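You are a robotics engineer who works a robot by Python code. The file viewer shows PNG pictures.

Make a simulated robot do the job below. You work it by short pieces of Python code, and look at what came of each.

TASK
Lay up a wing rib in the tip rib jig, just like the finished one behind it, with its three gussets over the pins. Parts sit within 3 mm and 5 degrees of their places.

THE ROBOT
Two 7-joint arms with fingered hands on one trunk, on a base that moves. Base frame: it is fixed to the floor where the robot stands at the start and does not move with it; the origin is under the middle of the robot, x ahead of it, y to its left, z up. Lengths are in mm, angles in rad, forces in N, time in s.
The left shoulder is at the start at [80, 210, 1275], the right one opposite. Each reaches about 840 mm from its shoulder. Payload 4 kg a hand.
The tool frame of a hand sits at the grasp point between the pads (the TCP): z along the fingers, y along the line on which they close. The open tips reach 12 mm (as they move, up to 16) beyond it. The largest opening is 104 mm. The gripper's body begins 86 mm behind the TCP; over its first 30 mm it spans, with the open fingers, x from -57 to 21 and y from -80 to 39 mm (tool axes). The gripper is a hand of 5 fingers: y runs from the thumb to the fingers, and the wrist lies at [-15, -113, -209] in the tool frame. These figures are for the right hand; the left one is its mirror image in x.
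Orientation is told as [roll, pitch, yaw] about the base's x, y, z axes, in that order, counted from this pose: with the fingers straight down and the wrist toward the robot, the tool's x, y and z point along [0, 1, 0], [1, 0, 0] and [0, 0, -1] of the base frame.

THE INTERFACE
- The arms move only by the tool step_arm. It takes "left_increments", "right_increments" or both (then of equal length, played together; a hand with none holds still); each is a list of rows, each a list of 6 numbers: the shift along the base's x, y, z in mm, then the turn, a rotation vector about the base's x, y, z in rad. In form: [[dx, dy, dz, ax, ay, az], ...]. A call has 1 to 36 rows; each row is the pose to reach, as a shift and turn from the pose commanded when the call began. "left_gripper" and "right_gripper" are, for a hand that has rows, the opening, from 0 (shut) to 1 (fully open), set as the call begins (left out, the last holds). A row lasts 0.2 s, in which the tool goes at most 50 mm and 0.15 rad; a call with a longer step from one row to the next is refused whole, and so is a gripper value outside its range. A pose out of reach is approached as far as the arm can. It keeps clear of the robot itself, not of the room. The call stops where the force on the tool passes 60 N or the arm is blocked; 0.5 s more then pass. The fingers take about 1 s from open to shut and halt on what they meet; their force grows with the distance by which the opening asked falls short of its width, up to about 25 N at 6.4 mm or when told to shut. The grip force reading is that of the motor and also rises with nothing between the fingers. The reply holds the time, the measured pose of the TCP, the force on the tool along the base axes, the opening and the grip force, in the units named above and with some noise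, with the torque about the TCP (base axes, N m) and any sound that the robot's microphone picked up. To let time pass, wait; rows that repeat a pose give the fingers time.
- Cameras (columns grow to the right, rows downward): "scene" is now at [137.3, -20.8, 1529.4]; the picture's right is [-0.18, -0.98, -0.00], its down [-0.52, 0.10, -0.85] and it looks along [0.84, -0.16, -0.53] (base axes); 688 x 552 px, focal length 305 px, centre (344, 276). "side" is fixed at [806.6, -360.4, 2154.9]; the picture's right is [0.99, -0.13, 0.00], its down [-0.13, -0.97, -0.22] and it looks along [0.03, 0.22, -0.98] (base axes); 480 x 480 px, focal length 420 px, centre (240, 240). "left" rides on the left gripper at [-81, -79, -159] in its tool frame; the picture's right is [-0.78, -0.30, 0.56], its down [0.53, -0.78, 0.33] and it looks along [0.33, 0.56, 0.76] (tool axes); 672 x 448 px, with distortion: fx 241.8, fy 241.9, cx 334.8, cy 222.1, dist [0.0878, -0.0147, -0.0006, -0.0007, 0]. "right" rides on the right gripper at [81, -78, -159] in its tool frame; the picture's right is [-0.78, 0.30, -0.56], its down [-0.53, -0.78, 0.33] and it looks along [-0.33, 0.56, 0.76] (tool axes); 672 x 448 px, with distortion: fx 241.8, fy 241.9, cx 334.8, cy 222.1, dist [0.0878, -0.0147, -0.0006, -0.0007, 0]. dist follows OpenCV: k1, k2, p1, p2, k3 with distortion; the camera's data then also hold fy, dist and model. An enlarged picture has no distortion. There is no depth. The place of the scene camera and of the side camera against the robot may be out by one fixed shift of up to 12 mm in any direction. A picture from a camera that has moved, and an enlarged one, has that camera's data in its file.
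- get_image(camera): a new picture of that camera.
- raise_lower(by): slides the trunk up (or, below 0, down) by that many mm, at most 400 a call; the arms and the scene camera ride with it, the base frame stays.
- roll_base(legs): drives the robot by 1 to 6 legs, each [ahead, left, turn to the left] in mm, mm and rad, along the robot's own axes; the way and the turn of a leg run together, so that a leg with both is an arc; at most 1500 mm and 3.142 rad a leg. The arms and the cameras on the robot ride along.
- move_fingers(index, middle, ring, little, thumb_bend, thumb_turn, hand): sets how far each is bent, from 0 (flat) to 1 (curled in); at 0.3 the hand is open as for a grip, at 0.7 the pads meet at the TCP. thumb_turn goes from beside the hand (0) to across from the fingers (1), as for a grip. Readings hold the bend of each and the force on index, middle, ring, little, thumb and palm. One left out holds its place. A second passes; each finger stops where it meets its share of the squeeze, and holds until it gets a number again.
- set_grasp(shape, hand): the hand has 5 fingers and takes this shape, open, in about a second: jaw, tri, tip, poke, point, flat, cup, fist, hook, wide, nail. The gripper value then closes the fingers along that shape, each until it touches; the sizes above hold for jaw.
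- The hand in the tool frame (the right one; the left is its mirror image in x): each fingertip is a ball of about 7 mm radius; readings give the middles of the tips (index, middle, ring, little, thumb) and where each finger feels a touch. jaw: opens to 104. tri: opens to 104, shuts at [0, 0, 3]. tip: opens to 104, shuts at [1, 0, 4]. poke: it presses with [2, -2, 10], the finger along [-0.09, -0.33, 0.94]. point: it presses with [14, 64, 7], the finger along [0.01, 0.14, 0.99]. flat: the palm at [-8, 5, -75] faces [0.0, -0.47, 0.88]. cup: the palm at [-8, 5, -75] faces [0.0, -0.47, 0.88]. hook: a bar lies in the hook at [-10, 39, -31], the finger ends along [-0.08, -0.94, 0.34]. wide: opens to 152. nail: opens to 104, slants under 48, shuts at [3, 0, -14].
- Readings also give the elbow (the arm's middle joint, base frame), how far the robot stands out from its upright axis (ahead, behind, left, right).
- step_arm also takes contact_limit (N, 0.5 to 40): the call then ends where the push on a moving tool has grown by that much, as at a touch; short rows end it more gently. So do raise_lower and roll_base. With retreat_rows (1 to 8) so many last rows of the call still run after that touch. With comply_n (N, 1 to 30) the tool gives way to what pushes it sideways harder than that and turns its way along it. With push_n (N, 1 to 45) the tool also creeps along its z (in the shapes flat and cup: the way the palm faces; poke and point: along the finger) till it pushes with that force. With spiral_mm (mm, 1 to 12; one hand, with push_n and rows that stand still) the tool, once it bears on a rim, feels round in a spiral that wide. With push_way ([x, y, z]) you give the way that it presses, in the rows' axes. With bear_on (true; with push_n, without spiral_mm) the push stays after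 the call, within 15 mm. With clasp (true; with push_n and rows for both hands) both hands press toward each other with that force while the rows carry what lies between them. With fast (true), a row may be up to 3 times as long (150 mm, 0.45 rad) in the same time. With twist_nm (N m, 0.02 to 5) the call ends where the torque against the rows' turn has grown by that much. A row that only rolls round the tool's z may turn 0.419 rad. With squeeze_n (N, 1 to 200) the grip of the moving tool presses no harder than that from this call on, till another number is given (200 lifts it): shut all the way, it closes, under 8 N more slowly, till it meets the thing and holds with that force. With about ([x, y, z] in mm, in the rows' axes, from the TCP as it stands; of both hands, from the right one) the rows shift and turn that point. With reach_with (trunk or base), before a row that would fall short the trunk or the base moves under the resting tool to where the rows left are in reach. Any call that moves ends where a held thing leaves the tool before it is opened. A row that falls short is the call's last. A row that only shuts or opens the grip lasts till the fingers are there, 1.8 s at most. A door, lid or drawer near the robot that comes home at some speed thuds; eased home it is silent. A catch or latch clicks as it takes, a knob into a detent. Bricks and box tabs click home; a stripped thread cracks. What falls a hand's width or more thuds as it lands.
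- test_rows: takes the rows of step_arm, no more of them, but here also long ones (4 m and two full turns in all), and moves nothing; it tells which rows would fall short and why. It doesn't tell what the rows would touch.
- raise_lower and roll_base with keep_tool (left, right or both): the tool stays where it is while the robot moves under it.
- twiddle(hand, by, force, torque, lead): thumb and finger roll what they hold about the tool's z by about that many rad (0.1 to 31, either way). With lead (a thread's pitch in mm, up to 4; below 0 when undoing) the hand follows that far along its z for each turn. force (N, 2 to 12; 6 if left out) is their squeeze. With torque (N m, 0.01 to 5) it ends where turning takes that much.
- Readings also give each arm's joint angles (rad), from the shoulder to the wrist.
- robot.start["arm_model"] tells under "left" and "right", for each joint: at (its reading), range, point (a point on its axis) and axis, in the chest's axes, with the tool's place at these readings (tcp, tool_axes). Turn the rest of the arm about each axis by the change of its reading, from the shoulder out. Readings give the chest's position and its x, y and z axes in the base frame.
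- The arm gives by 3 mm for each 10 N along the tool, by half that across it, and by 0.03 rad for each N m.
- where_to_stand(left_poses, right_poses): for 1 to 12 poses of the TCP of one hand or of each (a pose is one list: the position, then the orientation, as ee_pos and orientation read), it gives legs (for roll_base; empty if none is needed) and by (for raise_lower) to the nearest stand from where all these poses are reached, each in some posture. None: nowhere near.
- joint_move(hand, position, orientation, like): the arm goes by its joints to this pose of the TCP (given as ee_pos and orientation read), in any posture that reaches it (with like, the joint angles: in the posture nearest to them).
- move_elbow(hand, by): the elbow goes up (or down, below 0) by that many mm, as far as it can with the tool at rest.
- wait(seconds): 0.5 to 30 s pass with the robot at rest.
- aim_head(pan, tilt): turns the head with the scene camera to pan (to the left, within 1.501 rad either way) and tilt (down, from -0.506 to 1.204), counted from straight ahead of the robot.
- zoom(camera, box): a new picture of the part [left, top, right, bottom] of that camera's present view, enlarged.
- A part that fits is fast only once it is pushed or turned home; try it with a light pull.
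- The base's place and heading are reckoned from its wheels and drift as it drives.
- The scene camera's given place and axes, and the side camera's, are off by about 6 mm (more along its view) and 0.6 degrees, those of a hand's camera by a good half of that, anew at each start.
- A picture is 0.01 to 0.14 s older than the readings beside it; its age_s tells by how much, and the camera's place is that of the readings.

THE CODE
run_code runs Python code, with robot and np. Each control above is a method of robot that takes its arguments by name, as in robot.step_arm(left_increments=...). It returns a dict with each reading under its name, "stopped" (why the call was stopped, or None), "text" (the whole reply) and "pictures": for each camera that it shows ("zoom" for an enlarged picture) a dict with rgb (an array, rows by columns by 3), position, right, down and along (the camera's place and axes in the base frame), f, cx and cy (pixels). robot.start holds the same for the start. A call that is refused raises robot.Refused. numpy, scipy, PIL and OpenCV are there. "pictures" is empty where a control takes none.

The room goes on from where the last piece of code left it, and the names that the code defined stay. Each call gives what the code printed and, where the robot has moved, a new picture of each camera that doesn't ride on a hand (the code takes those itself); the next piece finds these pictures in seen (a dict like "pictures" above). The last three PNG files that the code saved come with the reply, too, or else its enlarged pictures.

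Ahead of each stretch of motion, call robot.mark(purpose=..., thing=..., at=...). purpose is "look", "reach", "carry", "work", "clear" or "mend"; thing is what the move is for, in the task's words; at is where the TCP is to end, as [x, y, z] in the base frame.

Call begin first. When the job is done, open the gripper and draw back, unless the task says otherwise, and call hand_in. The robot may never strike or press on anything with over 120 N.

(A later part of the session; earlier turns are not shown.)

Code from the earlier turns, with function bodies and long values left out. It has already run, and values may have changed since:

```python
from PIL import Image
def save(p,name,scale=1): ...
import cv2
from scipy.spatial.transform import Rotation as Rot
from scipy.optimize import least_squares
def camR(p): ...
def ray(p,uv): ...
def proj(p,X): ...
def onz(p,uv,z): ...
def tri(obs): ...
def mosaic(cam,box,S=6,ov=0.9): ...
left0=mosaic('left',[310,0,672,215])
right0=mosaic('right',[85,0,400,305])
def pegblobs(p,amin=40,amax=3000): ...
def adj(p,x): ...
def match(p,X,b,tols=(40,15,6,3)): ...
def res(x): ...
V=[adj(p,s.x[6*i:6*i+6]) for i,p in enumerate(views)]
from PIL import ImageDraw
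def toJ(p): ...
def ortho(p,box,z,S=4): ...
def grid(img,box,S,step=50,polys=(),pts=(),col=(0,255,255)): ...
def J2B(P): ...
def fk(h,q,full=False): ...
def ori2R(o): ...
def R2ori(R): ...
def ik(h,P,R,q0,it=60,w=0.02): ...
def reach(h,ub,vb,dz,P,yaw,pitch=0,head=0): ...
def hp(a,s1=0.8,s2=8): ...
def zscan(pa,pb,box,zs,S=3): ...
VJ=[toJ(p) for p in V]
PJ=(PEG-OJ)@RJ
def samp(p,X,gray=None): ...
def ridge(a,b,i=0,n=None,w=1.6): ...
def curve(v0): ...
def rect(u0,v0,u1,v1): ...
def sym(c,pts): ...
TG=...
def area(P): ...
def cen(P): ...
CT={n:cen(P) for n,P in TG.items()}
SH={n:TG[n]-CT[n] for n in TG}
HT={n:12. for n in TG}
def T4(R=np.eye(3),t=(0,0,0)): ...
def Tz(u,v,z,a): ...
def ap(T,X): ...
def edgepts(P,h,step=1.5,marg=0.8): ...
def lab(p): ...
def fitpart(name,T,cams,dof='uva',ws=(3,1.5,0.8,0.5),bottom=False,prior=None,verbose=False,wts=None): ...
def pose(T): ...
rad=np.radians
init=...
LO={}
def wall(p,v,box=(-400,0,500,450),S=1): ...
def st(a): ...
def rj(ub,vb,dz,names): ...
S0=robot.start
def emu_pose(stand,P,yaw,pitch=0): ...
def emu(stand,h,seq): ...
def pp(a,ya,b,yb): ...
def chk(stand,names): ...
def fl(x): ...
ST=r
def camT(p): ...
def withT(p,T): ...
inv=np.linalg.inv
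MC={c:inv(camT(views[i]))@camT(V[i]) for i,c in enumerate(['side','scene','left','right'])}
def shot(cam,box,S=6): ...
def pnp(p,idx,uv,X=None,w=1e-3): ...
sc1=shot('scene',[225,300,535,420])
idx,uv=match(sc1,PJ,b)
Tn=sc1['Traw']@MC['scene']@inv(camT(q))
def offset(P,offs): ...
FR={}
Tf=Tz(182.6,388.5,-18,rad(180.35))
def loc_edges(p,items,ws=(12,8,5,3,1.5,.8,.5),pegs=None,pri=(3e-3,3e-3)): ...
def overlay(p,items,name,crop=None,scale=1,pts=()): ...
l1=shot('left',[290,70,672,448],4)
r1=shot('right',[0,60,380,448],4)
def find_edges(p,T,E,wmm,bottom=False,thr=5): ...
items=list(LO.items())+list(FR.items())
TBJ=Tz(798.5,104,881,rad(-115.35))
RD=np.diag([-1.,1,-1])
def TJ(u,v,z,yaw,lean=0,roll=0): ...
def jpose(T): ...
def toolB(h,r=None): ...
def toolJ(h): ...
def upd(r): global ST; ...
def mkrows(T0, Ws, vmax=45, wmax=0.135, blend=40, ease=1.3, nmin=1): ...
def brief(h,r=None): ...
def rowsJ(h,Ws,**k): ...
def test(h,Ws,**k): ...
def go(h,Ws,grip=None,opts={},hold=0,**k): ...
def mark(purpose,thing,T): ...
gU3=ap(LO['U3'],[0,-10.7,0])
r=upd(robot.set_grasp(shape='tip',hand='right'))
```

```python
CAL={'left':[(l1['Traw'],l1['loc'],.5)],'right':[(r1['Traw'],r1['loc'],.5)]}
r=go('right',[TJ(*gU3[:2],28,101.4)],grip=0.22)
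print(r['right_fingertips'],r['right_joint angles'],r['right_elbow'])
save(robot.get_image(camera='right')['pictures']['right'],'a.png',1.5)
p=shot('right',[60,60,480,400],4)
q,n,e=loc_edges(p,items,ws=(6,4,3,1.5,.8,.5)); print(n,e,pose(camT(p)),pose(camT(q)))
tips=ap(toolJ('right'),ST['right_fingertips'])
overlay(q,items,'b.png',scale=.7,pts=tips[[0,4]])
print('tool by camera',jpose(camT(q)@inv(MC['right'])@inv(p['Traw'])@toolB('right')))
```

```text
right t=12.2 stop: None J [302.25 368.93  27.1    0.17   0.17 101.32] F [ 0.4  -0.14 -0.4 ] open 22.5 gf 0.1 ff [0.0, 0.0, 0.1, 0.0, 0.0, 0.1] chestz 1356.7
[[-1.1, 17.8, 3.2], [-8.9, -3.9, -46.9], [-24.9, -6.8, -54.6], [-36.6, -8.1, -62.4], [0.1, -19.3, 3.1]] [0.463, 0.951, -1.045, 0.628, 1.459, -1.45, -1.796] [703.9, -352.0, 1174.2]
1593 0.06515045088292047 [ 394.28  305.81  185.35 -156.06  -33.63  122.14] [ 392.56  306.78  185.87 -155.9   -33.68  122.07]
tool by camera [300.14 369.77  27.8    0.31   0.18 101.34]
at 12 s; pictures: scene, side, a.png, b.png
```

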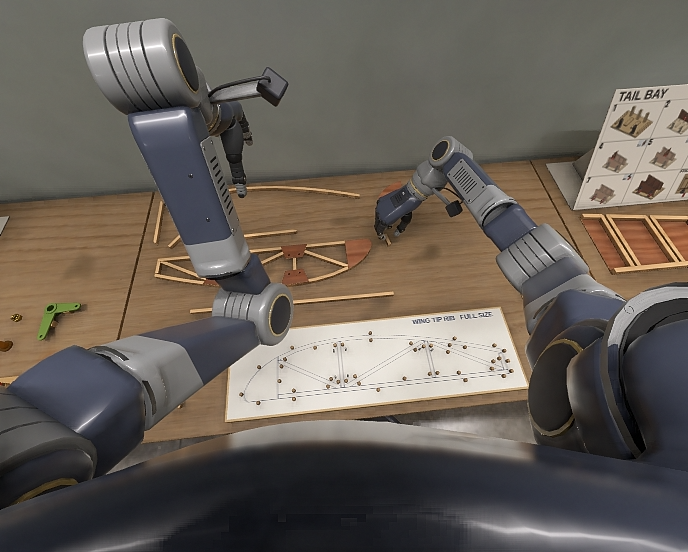

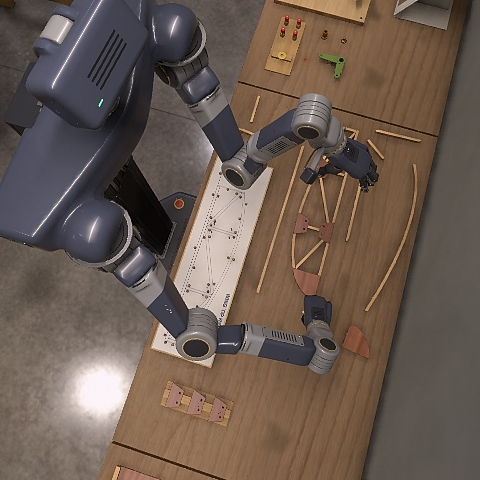

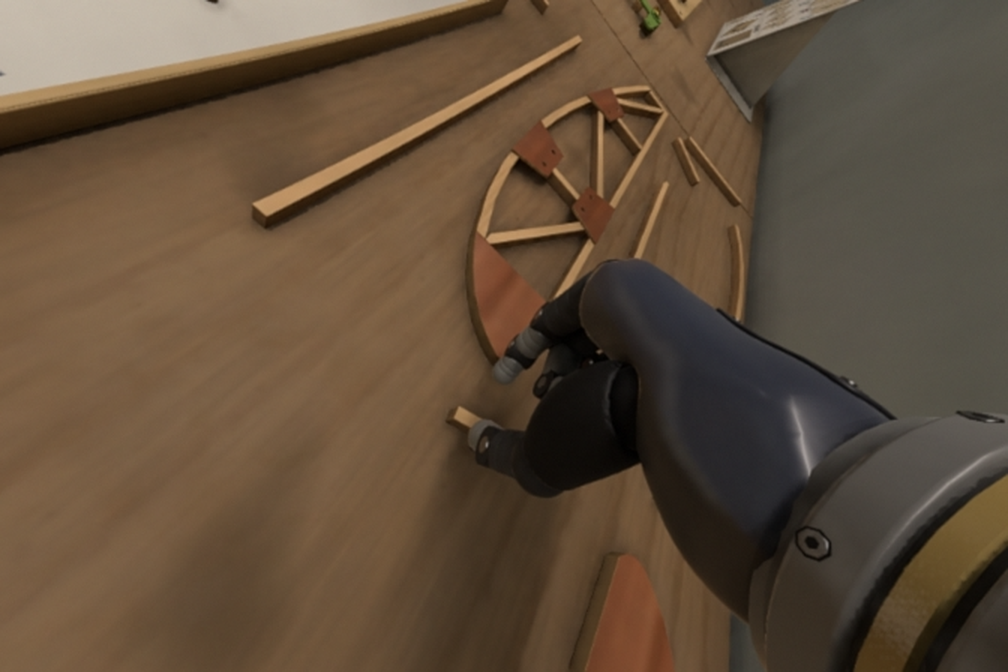

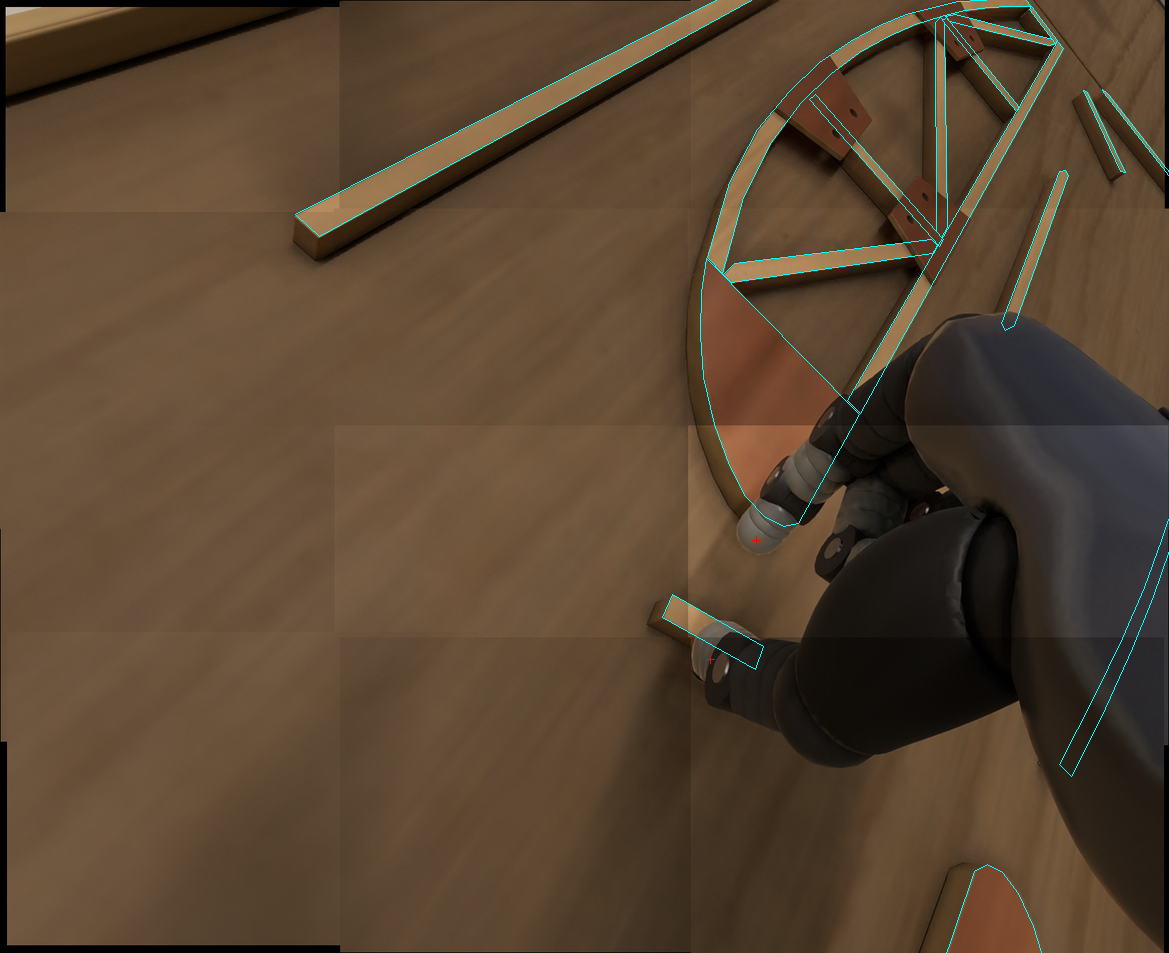

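```python
CAL['right'].append((p['Traw'],camT(q),1.0)); pA=p; qA=q
ps_=[robot.get_image(camera='right')['pictures']['right'] for _ in range(4)]
for a in ps_: print(a['position'],pose(camT(a))[3:])
print('TC now',pose(inv(toolB('right'))@camT(ps_[0])))
print('TC start',pose(inv(toolB('right',S0))@camT(S0['pictures']['right'])),pose(inv(toolB('left',S0))@camT(S0['pictures']['left'])))
print('TC r1',pose(inv(toolB('left'))@l1['Traw']))
z=shot('right',[285,225,397,300],6)
tips=ap(toolJ('right'),ST['right_fingertips'])
im=Image.fromarray(z['rgb']).point(lambda x:min(255,int(x*1.6))).resize((1344,896),Image.LANCZOS); d=ImageDraw.Draw(im)
for t in tips[[0,4]]:
    x,y=(proj(z,t)[0]+.5)*2; rr=7*z['f']/((t-z['position'])@camR(z)[2])*2; d.ellipse([x-rr,y-rr,x+rr,y+rr],outline=(255,0,0))
im.save('a.png')
z2=shot('scene',[360,200,420,250],6); z2=withT(z2,camT(z2)); 
Image.fromarray(z2['rgb'][:300,:400]).resize((1200,900),Image.LANCZOS).save('b.png')
```

```text
[ 906.7 -382.4 1066. ] [-156.2   -33.8     6.78]
[ 906.7 -382.4 1066. ] [-156.2   -33.8     6.78]
[ 906.7 -382.4 1066. ] [-156.2   -33.8     6.78]
[ 906.7 -382.4 1066. ] [-156.2   -33.8     6.78]
TC now [  80.02  -76.4  -157.89   23.53   33.9   159.05]
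TC start [  81.27  -77.04 -157.7    23.62   33.82  159.08] [ -80.36  -80.08 -159.68   23.55  -33.69 -159.09]
TC r1 [ -82.13  -77.71 -158.93   23.66  -33.87 -159.21]
at 12 s; pictures: a.png, b.png
```

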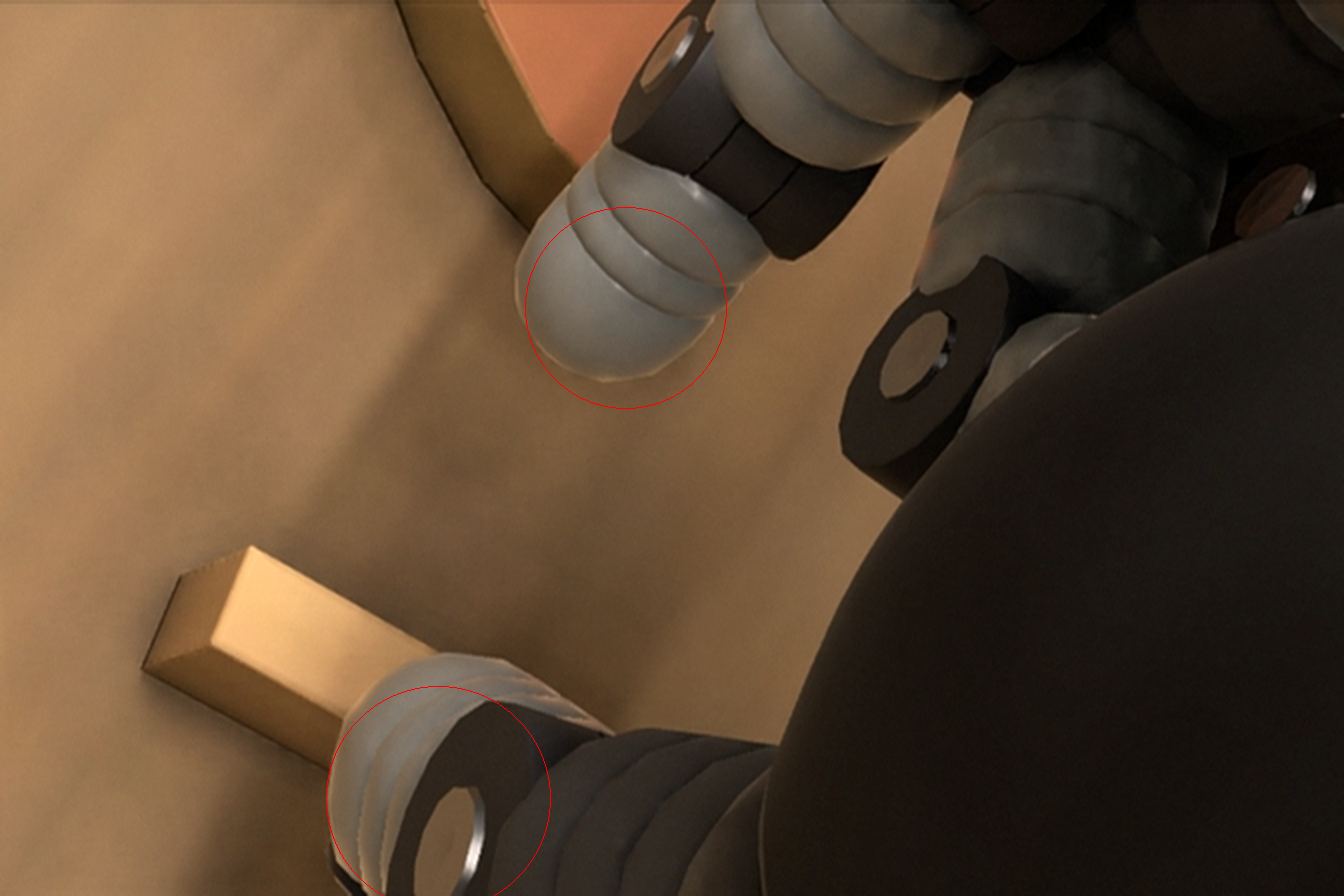

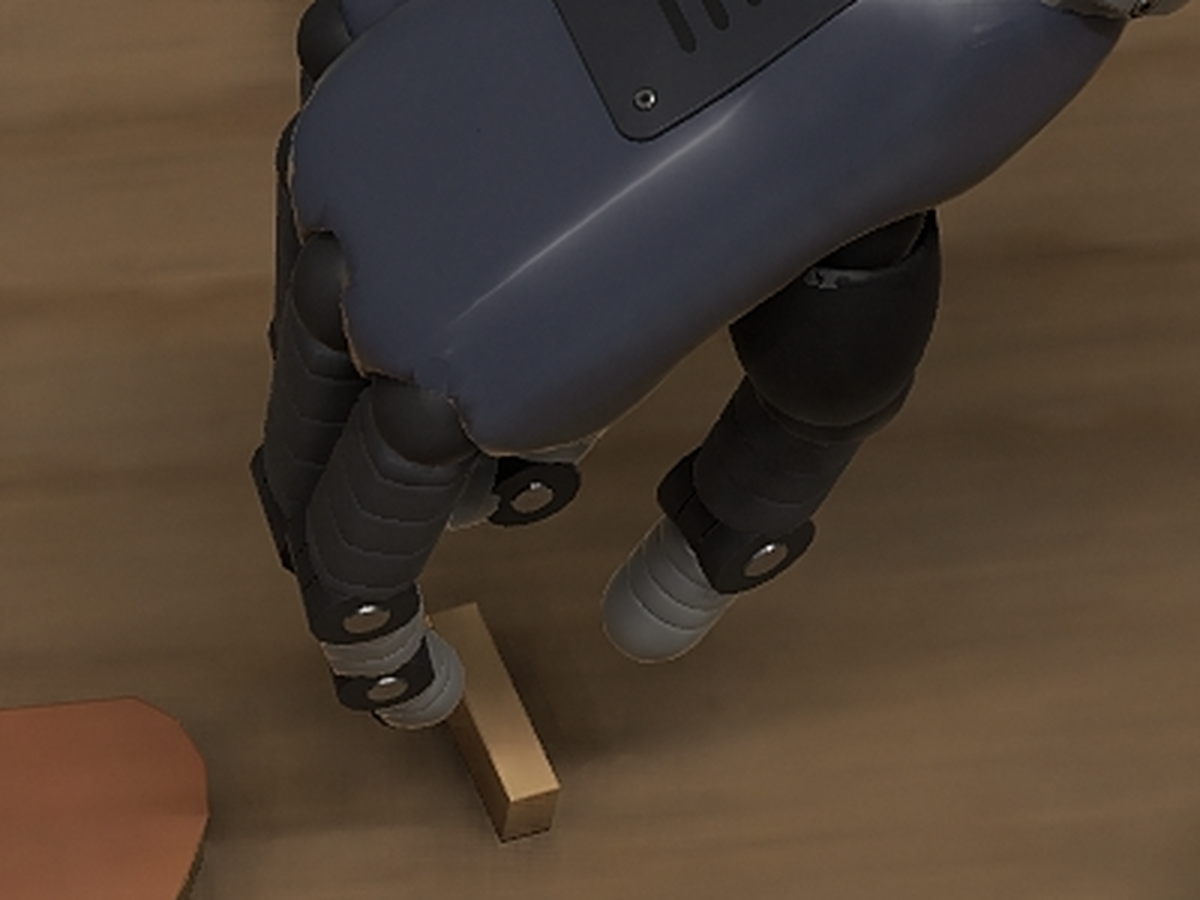

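```python
TCS={'right':[inv(toolB('right'))@camT(ps_[0]),inv(toolB('right',S0))@camT(S0['pictures']['right'])],'left':[inv(toolB('left',S0))@camT(S0['pictures']['left']),inv(toolB('left'))@l1['Traw']]}
TC0={'right':np.array([81,-78,-159.]),'left':np.array([-81,-79,-159.])}
def TCm(h):
    A=np.array(TCS[h]); t=(A[:,:3,3].sum(0)+5*TC0[h])/(len(A)+5)
    return T4(Rot.from_matrix(A[:,:3,:3]).mean().as_matrix(),np.clip(t,TC0[h]-.5,TC0[h]+.5))
CAMB={}
def refresh(h,add=False):
    CAMB[h]=camT(robot.get_image(camera=h)['pictures'][h])
    if add: TCS[h].append(inv(T4(ori2R(ST[h+'_orientation']),ST[h+'_ee_pos']))@CAMB[h])
def toolB(h,r=None): return CAMB[h]@inv(TCm(h))
def upd(r):
    global ST
    ST={**ST,**r}
    for h in('left','right'): refresh(h,add=(h+'_ee_pos' in r))
    return r
for h in('left','right'): refresh(h)
# calibration data: (hand, Traw, T_J_cam, stand index, weight)
CD=[('left',camT(left0),camT(VJ[2]),0,1),('right',camT(right0),camT(VJ[3]),0,1),('left',l1['Traw'],l1['loc'],1,.6),('right',r1['Traw'],r1['loc'],1,.6),('right',pA['Traw'],camT(qA),1,1)]
STANDS=[[785.8,101.9,rad(-114.96)],[798.5,104,rad(-115.35)]]
def v2T(x): return T4(Rot.from_rotvec(x[3:]).as_matrix(),x[:3])
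def T2v(T): return np.r_[T[:3,3],Rot.from_matrix(T[:3,:3]).as_rotvec()]
def calib(verbose=False):
    global TBJ
    ns=len(STANDS); S_=np.array(STANDS)
    def un(x):
        M={'left':v2T(x[:6]*[1,1,1,.002,.002,.002]),'right':v2T(x[6:12]*[1,1,1,.002,.002,.002])}
        B=[Tz(S_[i,0]+x[13+3*i],S_[i,1]+x[14+3*i],881+x[12],S_[i,2]+.002*x[15+3*i]) for i in range(ns)]
        return M,B
    def rs(x):
        M,B=un(x); r=[x[:3]/2,x[3:6]/1.8,x[6:9]/2,x[9:12]/1.8,x[12:]/50]
        for h,Tr,Tl,si,w in CD:
            tc=inv(TCm(h)); d=T2v(inv(B[si]@Tl@inv(M[h])@tc)@Tr@tc); r.append(w*d/[.4,.4,.4,.0012,.0012,.0012])
        return np.concatenate(r)
    so=least_squares(rs,np.zeros(13+3*ns),loss='soft_l1'); M,B=un(so.x); MC.update(M); TBJ=B[-1]
    if verbose:
        print('MC',pose(M['left']),pose(M['right']),'TBJ',pose(TBJ))
        print(so.fun[13+3*ns:].reshape(-1,6)[-verbose:]*[.4,.4,.4,.069,.069,.069])
calib(5)
print(jpose(toolJ('right')))
def tool_by_cam(h,Tloc): return Tloc@inv(MC[h])@inv(TCm(h))
print(jpose(tool_by_cam('right',camT(qA))))
z=withT(z,inv(TBJ)@z['Traw']@MC['right']); tips=ap(toolJ('right'),ST['right_fingertips'])
im=Image.fromarray(z['rgb']).point(lambda x:min(255,int(x*1.6))); d=ImageDraw.Draw(im)
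for t in tips[[0,4]]:
    x,y=(proj(z,t)[0]+.5); rr=7*z['f']/((t-z['position'])@camR(z)[2]); d.ellipse([x-rr,y-rr,x+rr,y+rr],outline=(255,0,0))
im.save('a.png')
```

```text
MC [-0.63 -2.75  2.16 -0.09 -0.26  0.15] [ 0.54  0.78 -0.27  0.2  -0.13  0.07] TBJ [ 798.31  102.88  880.41    0.      0.   -115.38]
[[ 0.09 -0.36  0.13  0.02 -0.05  0.03]
 [-0.09  0.36  0.09 -0.06  0.    0.02]
 [-0.16  0.45 -0.26 -0.05  0.03 -0.05]
 [ 0.26 -0.64 -0.69  0.   -0.04  0.02]
 [-0.02 -0.04  0.14  0.08 -0.   -0.02]]
[299.58 369.56  26.97   0.15   0.12 101.35]
[299.55 369.54  27.12   0.24   0.12 101.33]
at 12 s; pictures: a.png
```

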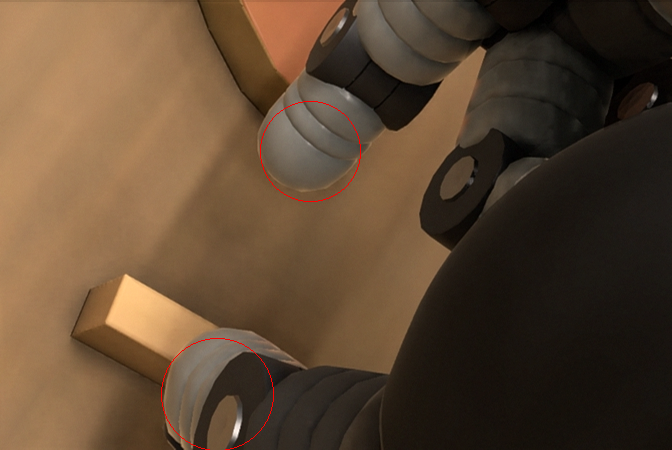

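```python
def pegfix(p,minn=6,tol=4):
    b=pegblobs(p,40,20000); uv=proj(p,PJ); dep=(PJ-p['position'])@camR(p)[2]; H,W=p['rgb'].shape[:2]
    vis=(dep>30)&(uv[:,0]>15)&(uv[:,0]<W-15)&(uv[:,1]>15)&(uv[:,1]<H-15); scl=p['f']/np.maximum(dep,1)
    if vis.sum()<minn or len(b)<minn: return None
    best=(-1,None); I=np.where(vis)[0]
    for i in I:
        for j in range(len(b)):
            s_=(b[j,:2]-uv[i])
            if np.linalg.norm(s_)>tol*3*scl[i]: continue
            d=np.linalg.norm((uv[I]+s_)[:,None]-b[None,:,:2],axis=2).min(1)/scl[I]; sc=np.sum(np.exp(-(d/1.5)**2))
            if sc>best[0]: best=(sc,s_)
    if best[1] is None: return None
    cur=uv+best[1]
    ray_=(PJ-p['position']); rn=np.linalg.norm(ray_,axis=1); cz=np.abs(ray_[:,2])/rn
    ex=scl**2*(rn/np.maximum(dep,1))*(50.3*cz+45*np.sqrt(1-cz**2))
    for t in (3,1.5,.6):
        d=np.linalg.norm(cur[:,None]-b[None,:,:2],axis=2); j=d.argmin(1); ratio=b[j,2]/ex
        ok=vis&(d.min(1)/scl<t); ok&=np.abs(ratio/np.median(ratio[ok])-1)<.13
        if ok.sum()<minn: return None
        idx=np.where(ok)[0]; q,e=pnp(p,idx,b[j[ok],:2],w=0.03); cur=proj(q,PJ)
    return q,idx,b[j[ok],:2],e/scl[idx]
SCENE_T=camT(pnp(sc1,idx,uv)[0])
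def scene_shot(box=(225,300,535,420)):
    global SCENE_T,SCENE_RAW
    p=shot('scene',list(box)); p=withT(p,SCENE_T@inv(SCENE_RAW)@p['Traw'])
    o=pegfix(p)
    if o: SCENE_T=camT(o[0]); SCENE_RAW=p['Traw']; print('scene pegs',len(o[1]),'err %.2f'%o[3].mean(),'moved',pose(inv(camT(p))@SCENE_T)); p=withT(p,SCENE_T)
    return p
SCENE_RAW=sc1['Traw']
p=scene_shot(); z2=withT(z2,SCENE_T)
def circles(p,X,name,crop=None,scale=2,gain=1.5,items=()):
    im=Image.fromarray(p['rgb']).point(lambda x:min(255,int(x*gain)))
    if crop is None:
        c=proj(p,np.mean(X,0))[0]; rr=45*p['f']/np.linalg.norm(np.mean(X,0)-p['position']); crop=tuple(int(a) for a in(c[0]-rr,c[1]-rr*.7,c[0]+rr,c[1]+rr*.7)); scale=800/(crop[2]-crop[0])
    im=im.crop(crop); im=im.resize((int(im.width*scale),int(im.height*scale)),Image.LANCZOS); d=ImageDraw.Draw(im)
    for t in X:
        x,y=(proj(p,t)[0]+.5-crop[:2])*scale; rr=7*p['f']/((t-p['position'])@camR(p)[2])*scale; d.ellipse([x-rr,y-rr,x+rr,y+rr],outline=(255,0,0))
    for n,T in items:
        uv=(proj(p,ap(T,np.c_[SH[n],np.full(len(SH[n]),HT[n])]))+.5-crop[:2])*scale-.5; d.line([tuple(a) for a in uv]+[tuple(uv[0])],fill=(0,255,255))
    im.save(name)
circles(z2,tips[[0,4]],'a.png',items=[('U3',LO['U3'])])
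```

```text
scene pegs 42 err 0.05 moved [ 0.03  0.29 -0.02  0.02 -0.01  0.  ]
at 12 s; pictures: a.png
```

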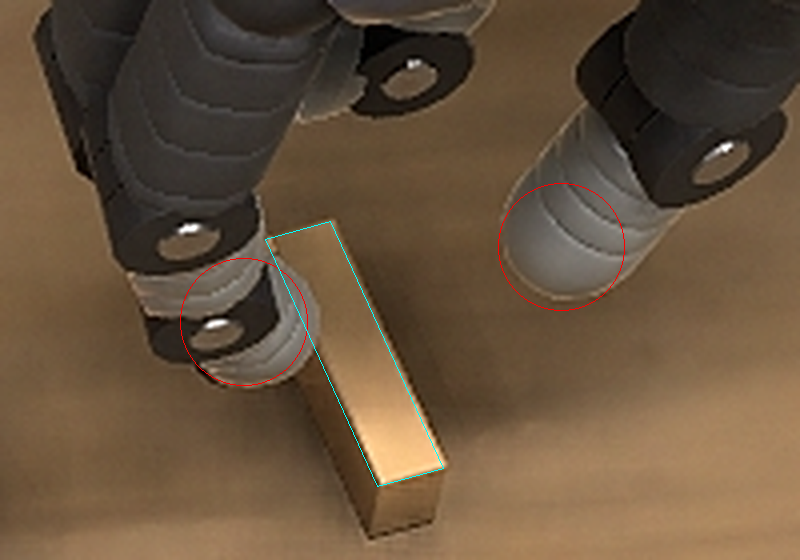

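```python
gU3=ap(LO['U3'],[0,-10.7,0])
r=go('right',[TJ(*gU3[:2],-5.5,101.4)],vmax=20)
def grip(h,val,sq=None,n=1,**o):
    a={h+'_increments':[[0,0,0,0,0,0]]*n,h+'_gripper':float(val),**o}
    if sq: a['squeeze_n']=sq
    r=upd(robot.step_arm(**a)); brief(h); print('  tips',r[h+'_fingertips']); return r
e=toolJ('right')[:3,3]-[*gU3[:2],-5.5]; print(e)
if np.abs(e).max()<1.3: r=grip('right',0,sq=10)
z=shot('right',[285,225,397,300],6)
circles(z,ap(toolJ('right'),ST['right_fingertips'])[[0,4]],'a.png',items=[('U3',LO['U3'])])
z2=withT(shot('scene',[340,200,440,270],6),SCENE_T); circles(z2,ap(toolJ('right'),ST['right_fingertips'])[[0,4]],'b.png',items=[('U3',LO['U3'])])
```

```text
right t=13.3 stop: None J [301.18 369.53  -3.85  -0.25  -0.11 101.4 ] F [-0.1  -0.49 -0.6 ] open 22.5 gf 0.1 ff [0.1, 0.1, 0.0, 0.0, 0.0, 0.1] chestz 1356.7
[-1.13 -1.59  1.65]
at 13 s; pictures: scene, side, a.png, b.png
```

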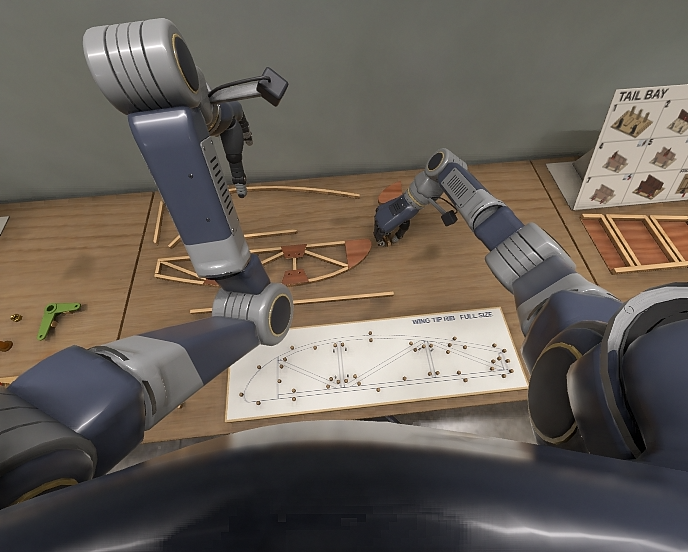

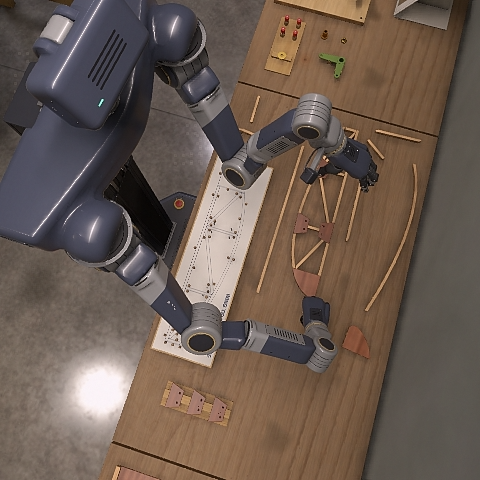

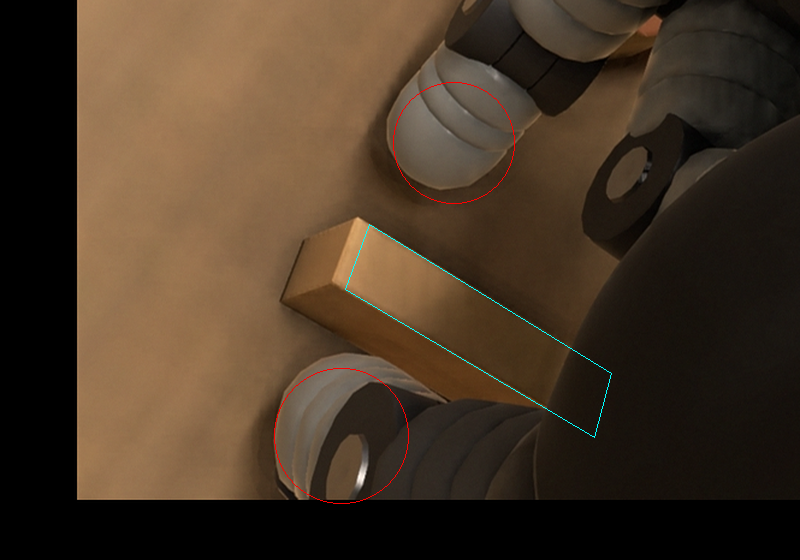

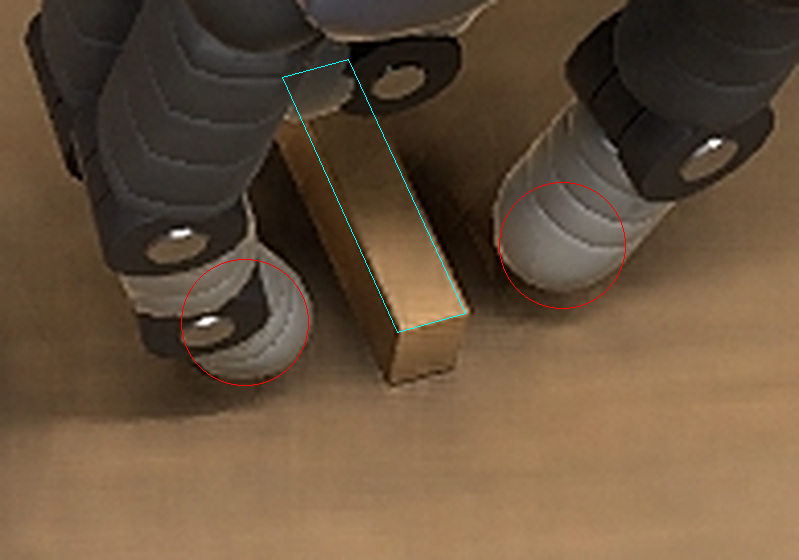

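```python
p=shot('right',[60,60,480,400],4)
q,n,e=loc_edges(p,items,ws=(3,1.5,.8,.5)); print(n,e)
print('by image  ',jpose(tool_by_cam('right',camT(q))))
print('by campose',jpose(toolJ('right')))
print('by reading',jpose(inv(TBJ)@T4(ori2R(ST['right_orientation']),ST['right_ee_pos'])))
ch=T4(np.array(ST['chest axes']).T,ST['chest position']); P_,R_=fk('right',ST['right_joint angles']); print('by fk     ',jpose(inv(TBJ)@ch@T4(R_,P_)))
print('target',gU3)
for h in TCS:
    print(h); print(np.array([pose(a) for a in TCS[h]]))
```

```text
1202 0.060979450805077426
by image   [300.52 371.55  -4.56  -0.28  -0.12 101.24]
by campose [301.18 369.53  -3.85  -0.25  -0.11 101.4 ]
by reading [301.04 371.38  -3.61  -0.23  -0.17 101.3 ]
by fk      [302.44 368.39  -2.33  -0.45  -0.18 101.29]
target [302.31 371.12 -18.  ]
right
[[  80.02  -76.4  -157.89   23.53   33.9   159.05]
 [  81.27  -77.04 -157.7    23.62   33.82  159.08]
 [  82.63  -77.46 -158.54   23.57   33.75  158.91]]
left
[[ -80.36  -80.08 -159.68   23.55  -33.69 -159.09]
 [ -82.13  -77.71 -158.93   23.66  -33.87 -159.21]
 [ -81.9   -77.93 -159.13   23.68  -33.85 -159.21]]
at 13 s; pictures: 203_zoom.png, 204_zoom.png, 205_zoom.png
```

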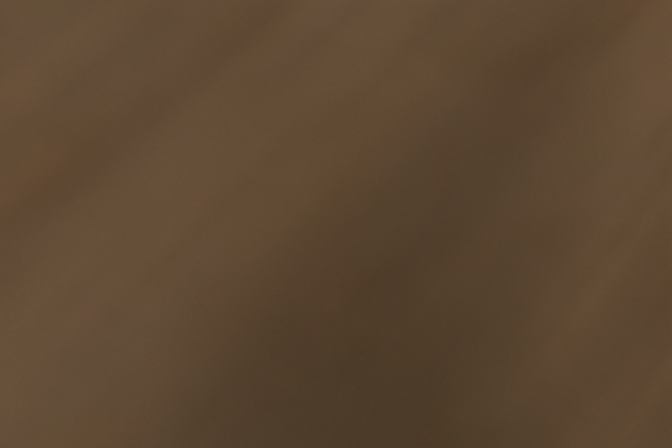

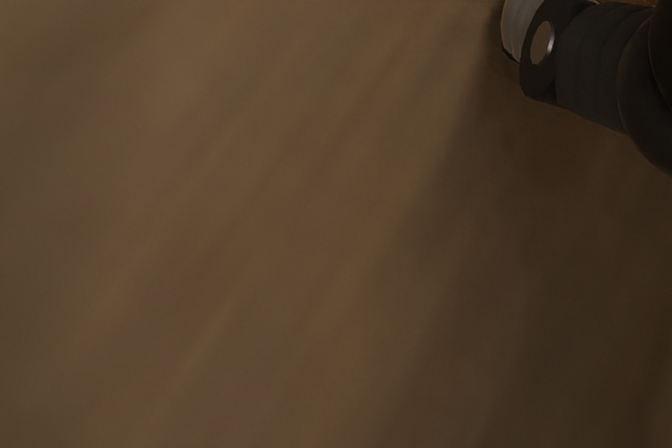

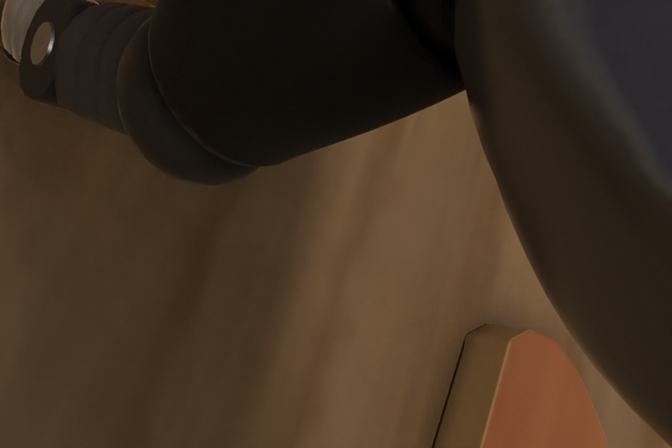

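```python
Image.new('RGB',(8,8)).save('dot.png')
def dot(): Image.new('RGB',(8,8),(np.random.randint(255),0,0)).save('dot.png')
CD.append(('right',p['Traw'],camT(q),1,1))
TRUE={}; LOG=[]
def toolB(h,r=None):
    if h in TRUE: return TBJ@TRUE[h]
    a=CAMB[h]@inv(TCm(h)); b=T4(ori2R(ST[h+'_orientation']),ST[h+'_ee_pos'])
    return T4(Rot.from_matrix([a[:3,:3],b[:3,:3]]).mean().as_matrix(),(a[:3,3]+b[:3,3])/2)
def upd(r):
    global ST
    ST={**ST,**r}; TRUE.clear()
    for h in('left','right'): refresh(h,add=(h+'_ee_pos' in r))
    return r
BOX={'right':[60,60,480,400],'left':[192,60,612,400]}
def statics(): return list(LO.items())+list(FR.items())+list(PL.items())
PL={}
def look(h,S=4,box=None,add=True,pegs=False):
    p=shot(h,box or BOX[h],S); p=withT(p,toolJ(h)@TCm(h)@MC[h]); o=pegfix(p) if pegs else None
    if o is not None:
        q=o[0]; msg='pegs %d err %.2f'%(len(o[1]),o[3].mean())
        if pegs=='both':
            q,n,e=loc_edges(q,statics(),ws=(1,.5),pegs=(o[1],o[2])); msg+=' edges %d %.2f'%(n,e)
    else:
        q,n,e=loc_edges(p,statics(),ws=(4,3,1.5,.8,.5),pri=(.1,.1)); msg='edges %d %.2f'%(n,e)
    T=tool_by_cam(h,camT(q)); d=jpose(T)-jpose(toolJ(h)); TRUE[h]=T
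    if add: CD.append((h,p['Traw'],camT(q),len(STANDS)-1,1))
    print(' look',h,msg,'tool',jpose(T),'vs reading',d[:3]); dot(); return q
TRUE['right']=tool_by_cam('right',camT(q))
r=go('right',[TJ(*gU3[:2],-5.7,101.4)])
q=look('right')
r=grip('right',0,sq=10)
q=look('right')
z=withT(shot('right',[285,225,397,300],6),camT(q))
circles(z,ap(toolJ('right'),ST['right_fingertips'])[[0,4]],'a.png',items=[('U3',LO['U3'])])
z2=withT(shot('scene',[340,200,440,270],6),SCENE_T); circles(z2,ap(toolJ('right'),ST['right_fingertips'])[[0,4]],'b.png',items=[('U3',LO['U3'])])
```

```text
right t=13.7 stop: None J [304.06 371.05  -5.15   0.3   -0.27 101.21] F [-0.23 -0.22 -0.7 ] open 22.5 gf 0.0 ff [0.1, 0.0, 0.0, 0.1, 0.0, 0.0] chestz 1356.7
 look right edges 1220 0.07 tool [303.29 371.94  -5.71   0.24  -0.23 101.16] vs reading [-0.78  0.89 -0.56]
right t=15.2 stop: None J [303.87 371.03  -5.     0.22  -0.28 101.27] F [ 1.08  0.51 -0.7 ] open 5.5 gf 10.3 ff [8.7, 0.0, 0.1, 0.1, 8.8, 0.1] chestz 1356.7
  tips [[2.8, 7.6, 4.6], [-9.2, -2.8, -52.1], [-24.7, -7.0, -59.8], [-36.1, -7.3, -65.6], [0.3, -11.4, 2.8]]
 look right edges 1214 0.06 tool [303.04 371.98  -5.61   0.23  -0.28 101.26] vs reading [-0.83  0.95 -0.61]
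at 15 s; pictures: scene, side, dot.png, a.png, b.png
```

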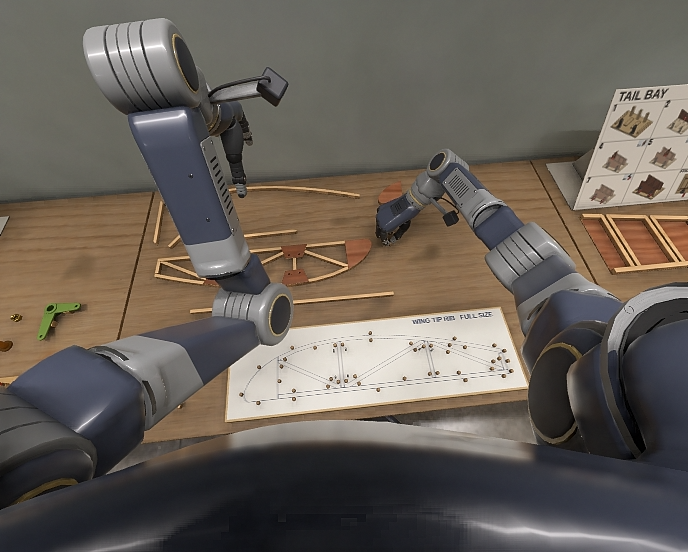

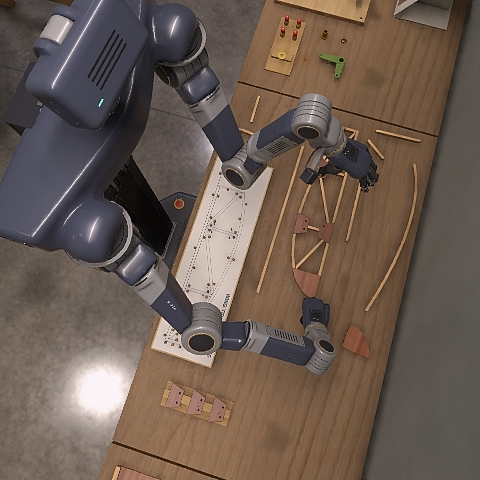

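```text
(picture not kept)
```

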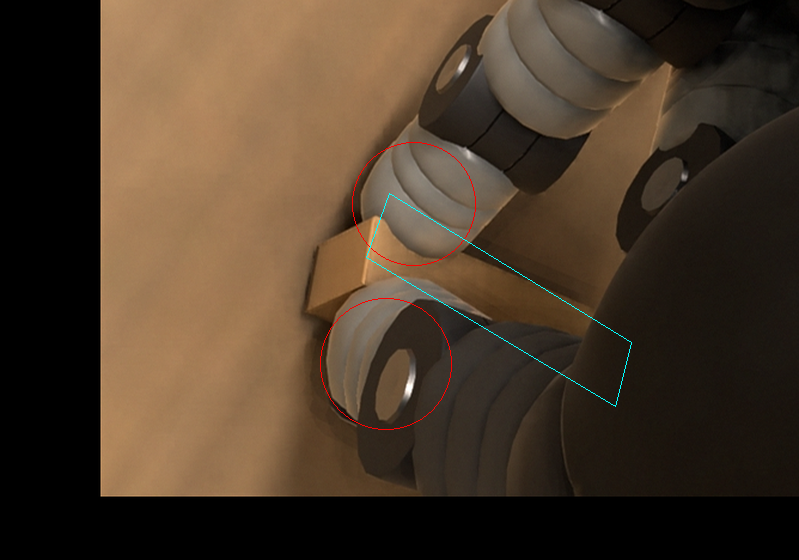

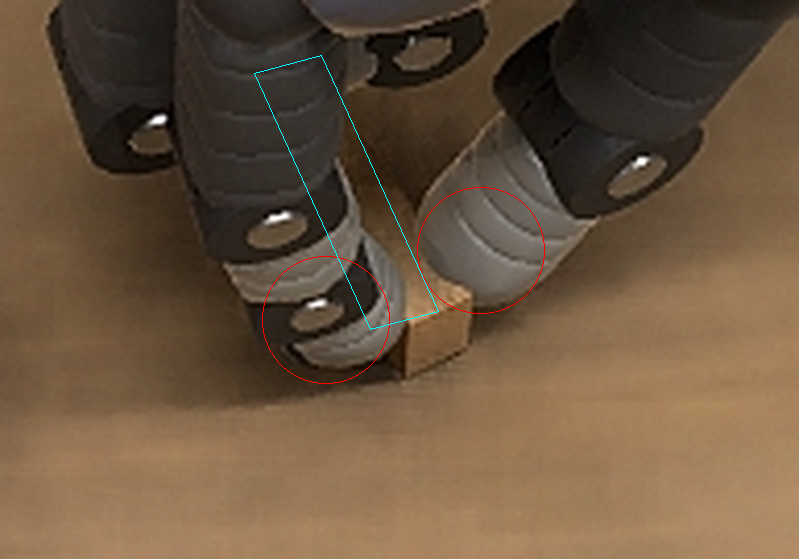

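```python
def prism_edges(name,step=1.0):
    P=SH[name];h=HT[name]; out=[]; n=len(P)
    NN=[]
    for i in range(n):
        t=P[(i+1)%n]-P[i]; t=t/np.linalg.norm(t); NN.append(np.array([t[1],-t[0],0]))
    for i in range(n):
        a,b=P[i],P[(i+1)%n]; Ln=np.linalg.norm(b-a); t=(b-a)/Ln
        st_=step if Ln<30 else step*2
        for s_ in np.linspace(.8,Ln-.8,max(3,int(Ln/st_))):
            out.append([*(a+t*s_),h,*t,0,0,0,1,*NN[i],0]); out.append([*(a+t*s_),0,*t,0,*NN[i],0,0,-1,1])
        if NN[i]@NN[i-1]<0.6 and h>5:
            for z_ in np.linspace(1,h-1,8): out.append([*a,z_,0,0,1,*NN[i],*NN[i-1],2])
    return np.array(out)   # point, tangent, face normal 1, face normal 2, kind
def edges6(p,T,E,wmm,thr=5):
    R=T[:3,:3]; X=ap(T,E[:,:3]); vv=p['position']-X; dist=np.linalg.norm(vv,axis=1); vv/=dist[:,None]
    c1=((E[:,6:9]@R.T)*vv).sum(1); c2=((E[:,9:12]@R.T)*vv).sum(1)
    f=lab(p); H,W=f.shape[:2]; a=proj(p,X); dep=(X-p['position'])@camR(p)[2]
    sc=p['f']/np.maximum(dep,1)
    thin=((c1>0)&(c1*sc*8<4))|((c2>0)&(c2*sc*(8 if HT_>5 else 3)<4)&(E[:,12]!=0))
    if HT_<5: thin|=(E[:,12]==1)&(c1*sc*3<5)
    vis=(np.maximum(c1,c2)>0.12)&~thin&(dep>20)&(a[:,0]>12)&(a[:,0]<W-12)&(a[:,1]>12)&(a[:,1]<H-12)
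    E,X,a,sc,c1,c2=E[vis],X[vis],a[vis],sc[vis],c1[vis],c2[vis]
    if len(E)==0: return E,a,a,sc
    t2=proj(p,X+E[:,3:6]@R.T)-a; t2/=np.linalg.norm(t2,axis=1)[:,None]; n2=np.c_[t2[:,1],-t2[:,0]]
    # n2 points away from the best seen face
    first=c1>=c2; first[E[:,12]==0]=True; first[E[:,12]==1]=True
    inward=-np.where(first[:,None],E[:,9:12],E[:,6:9])@R.T
    n2*=-np.sign((n2*(proj(p,X+inward)-a)).sum(1))[:,None]
    w=np.maximum(1.5,wmm*sc)[:,None]; wm=w.max(); ds=np.arange(-wm-4,wm+4.01,0.25); Q=a[:,None]+ds[None,:,None]*n2[:,None]
    C=cv2.remap(f,Q[...,0].astype(np.float32),Q[...,1].astype(np.float32),cv2.INTER_CUBIC)
    g=np.linalg.norm(C[:,4:]-C[:,:-4],axis=2); dd=ds[2:-2]
    ins=np.roll(C,10,1)[:,2:-2]; ous=np.roll(C,-10,1)[:,2:-2]
    sat=lambda c:(c[...,0]-c[...,2])/(c.mean(2)+10)
    good=(sat(ins)>0.27)&(ins.mean(2)>22)&((sat(ous)>0.27)|(ous.mean(2)>PAPER.get(p.get('cam'),135)))
    top=(E[:,12]==0)[:,None]; ft=lambda c:(c[...,0]-c[...,2])+.7*(c[...,0]-c[...,1])
    good&=~top|(ft(ins)-ft(ous)>5)
    both=((c1>0)&(c2>0))[:,None]; good&=~both|(sat(ous)>0.27)
    good&=top|both|(ous.mean(2)>ins.mean(2)+4)
    pk=(g>=np.roll(g,1,1))&(g>=np.roll(g,-1,1))
    s_=g*np.exp(-.5*(dd/w)**2)*(np.abs(dd)<=w)*good*pk
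    j=s_.argmax(1); r=np.arange(len(j)); ok=s_[r,j]>np.where(E[:,12]==0,thr,thr*.7)
    jj=np.clip(j[:,None]+np.arange(-4,5),0,len(dd)-1); gw=np.clip(g[r[:,None],jj]-.6*g[r,j][:,None],0,None)
    d=(gw*dd[jj]).sum(1)/(gw.sum(1)+1e-9)
    return E[ok],(a+d[:,None]*n2)[ok],n2[ok],sc[ok]
PAPER={'side':140,'scene':140,'left':125,'right':115}
def fit6(name,T0,cams,ws=(2.5,1.8,1.2,.8,.5,.4),prior=(.02,)*6,wts=None,verbose=True):
    global HT_,LASTD
    HT_=HT[name]; E=prism_edges(name); x=np.zeros(6); c0=np.array([0,0,HT_/2])
    mk=lambda x:T0@T4(t=c0)@v2T(x*[1,1,1,.0175,.0175,.0175])@T4(t=-c0)
    for w in ws:
        D=[(p,*edges6(p,mk(x),E,w)) for p in cams]
        def rs(x):
            T=mk(x); r=[((proj(p,ap(T,e[:,:3]))-q)*n2).sum(1)/sc*(1 if p.get('cam') in('left','right') else .6) for p,e,q,n2,sc in D if len(e)]
            return np.concatenate(r+[x*prior])
        so=least_squares(rs,x,loss='cauchy',f_scale=max(0.1,w/4)); x=so.x
    T=mk(x); LASTD=D
    if verbose:
        msg=[]
        for p,e,q,n2,sc in D:
            if len(e): r=((proj(p,ap(T,e[:,:3]))-q)*n2).sum(1)/sc; msg.append('%s %s mad %.2f'%(p.get('cam'),np.bincount(e[:,12].astype(int),minlength=3),np.median(np.abs(r))))
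        sd=np.sqrt(np.diag(inv(so.jac.T@so.jac)))*.3
        print(' fit',name,pose(T),'sd',sd,'|',' ; '.join(msg))
    return T
def view(p,its,c=None,r=40,W=640,gain=1.25,asp=.75,dots=False):
    c=its[0][1][:3,3] if c is None else np.array(c,float)
    cc=proj(p,c)[0]; rr=r*p['f']/((c-p['position'])@camR(p)[2]); crop=tuple(int(a) for a in(cc[0]-rr,cc[1]-rr*asp,cc[0]+rr,cc[1]+rr*asp)); scale=W/(crop[2]-crop[0])
    im=Image.fromarray(p['rgb']).crop(crop).point(lambda x:min(255,int(x*gain))).resize((W,int(W*asp)),Image.LANCZOS); d=ImageDraw.Draw(im)
    sy=int(W*asp)/(crop[3]-crop[1])
    f=lambda X:(proj(p,X)+.5-crop[:2])*[scale,sy]-.5
    for it in its:
        n,T=it[:2]; col=it[2] if len(it)>2 else (0,255,255); P=SH[n]; m=len(P)
        top=ap(T,np.c_[P,np.full(m,HT[n])]); bot=ap(T,np.c_[P,np.zeros(m)])
        for i in range(m):
            j=(i+1)%m
            if min((top[[i,j]]-p['position'])@camR(p)[2])<15: continue
            d.line([tuple(a) for a in f(top[[i,j]])],fill=col)
            nn=np.cross(top[j]-top[i],T[:3,2])
            if nn@(p['position']-top[i])>0:
                d.line([tuple(a) for a in f(bot[[i,j]])],fill=col)
                if m<12:
                    for k_ in(i,j): d.line([tuple(a) for a in f(np.array([top[k_],bot[k_]]))],fill=col)
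    return np.array(im)
def show(ims,name='a.png',cols=3):
    while len(ims)%cols and len(ims)>cols: ims=ims+[np.zeros_like(ims[0])]
    Image.fromarray(np.vstack([np.hstack(ims[i:i+cols]) for i in range(0,len(ims),cols)])).save(name)
Tt=toolJ('right')
g0=LO['U3']@T4(t=(0,-10.7,9))@T4(Rot.from_euler('zy',[rad(7),rad(5)]).as_matrix(),(2.6,0,0))@T4(t=(0,10.7,-9))
Th=fit6('U3',g0,[z,z2]); show([view(z,[('U3',Th)],c=gU3+[0,0,8],r=28),view(z2,[('U3',Th)],c=gU3+[0,0,8],r=28)])
```

```text
fit U3 [302.16 380.8  -16.94  -1.13  -3.27  20.73] sd [0.18 0.18 0.39 0.78 1.87 0.64] | right [17  9 11] mad 0.04 ; scene [5 8 9] mad 0.05
at 15 s; pictures: a.png
```

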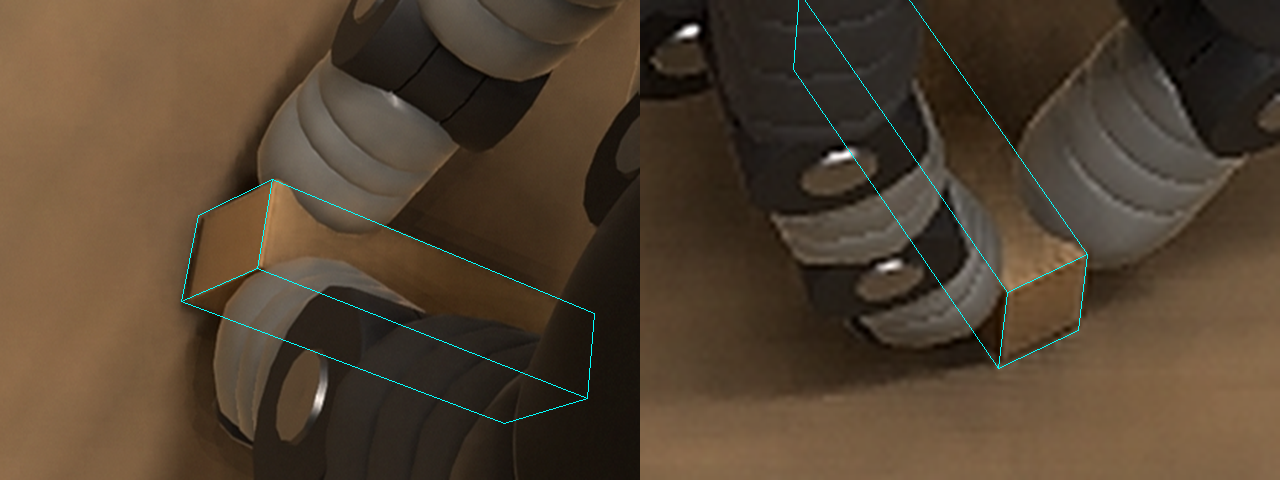

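```python
IH={'right':inv(toolJ('right'))@Th}; del LO['U3']
def up(T,dz): return T4(t=(0,0,dz))@T
def tgt(n,z=0,du=0,dv=0,a=0): return Tz(CT[n][0]+du,CT[n][1]+dv,z,rad(a))
W=tgt('U3',12,dv=.2)@inv(IH['right']); print(jpose(W))
Ws=[up(toolJ('right'),50),up(W,30),W]
t=test('right',Ws,blend=30); print(t)
if t.startswith('every'):
    mark('carry','tail upright',tgt('U3')@inv(IH['right']))
    r=go('right',Ws,blend=30); print(r['right_joint angles'],r['right_fingertips'])
    q=look('right',pegs=True,box=[120,60,450,380],S=6)
    sc=scene_shot(); sd=shot('side',[140,300,230,380])
    Th=fit6('U3',toolJ('right')@IH['right'],[q,sc,sd]); print(pose(toolJ('right')@IH['right']))
    show([view(c,[('U3',Th),('U3',tgt('U3'),(255,0,255))],r=35) for c in(q,sc,sd)])
```

```text
[498.65  17.12  23.27   3.64  -0.86  80.52]
every row is in reach
right t=18.5 stop: stopped in row 11 (right hand): the held thing left the tool; the commanded pose is now the measured one J [458.72  83.46  53.71   3.24  -1.01  85.32] F [-0.36 -0.17  0.3 ] open 0.0 gf 6.2 ff [0.0, 0.0, 0.0, 0.0, 0.1, 0.1] chestz 1355.2
[1.866, 1.206, -2.075, 1.648, 1.888, -1.19, -1.833] [[1.5, 3.1, 4.4], [-9.6, -2.8, -46.8], [-24.4, -6.8, -55.8], [-35.8, -8.5, -62.1], [-0.1, -9.5, 4.2]]
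 look right pegs 28 err 0.06 tool [456.12  83.79  54.07   3.16  -0.95  85.25] vs reading [-2.59  0.33  0.36]
scene pegs 42 err 0.05 moved [ 0.02 -0.15 -0.01 -0.01  0.01  0.  ]
 fit U3 [457.14  92.68  42.82   0.01  -0.49   4.72] sd [15. 15. 15. 15. 15. 15.] | 
[457.14  92.68  42.82   0.01  -0.49   4.72]
at 20 s; pictures: scene, side, dot.png, a.png
```

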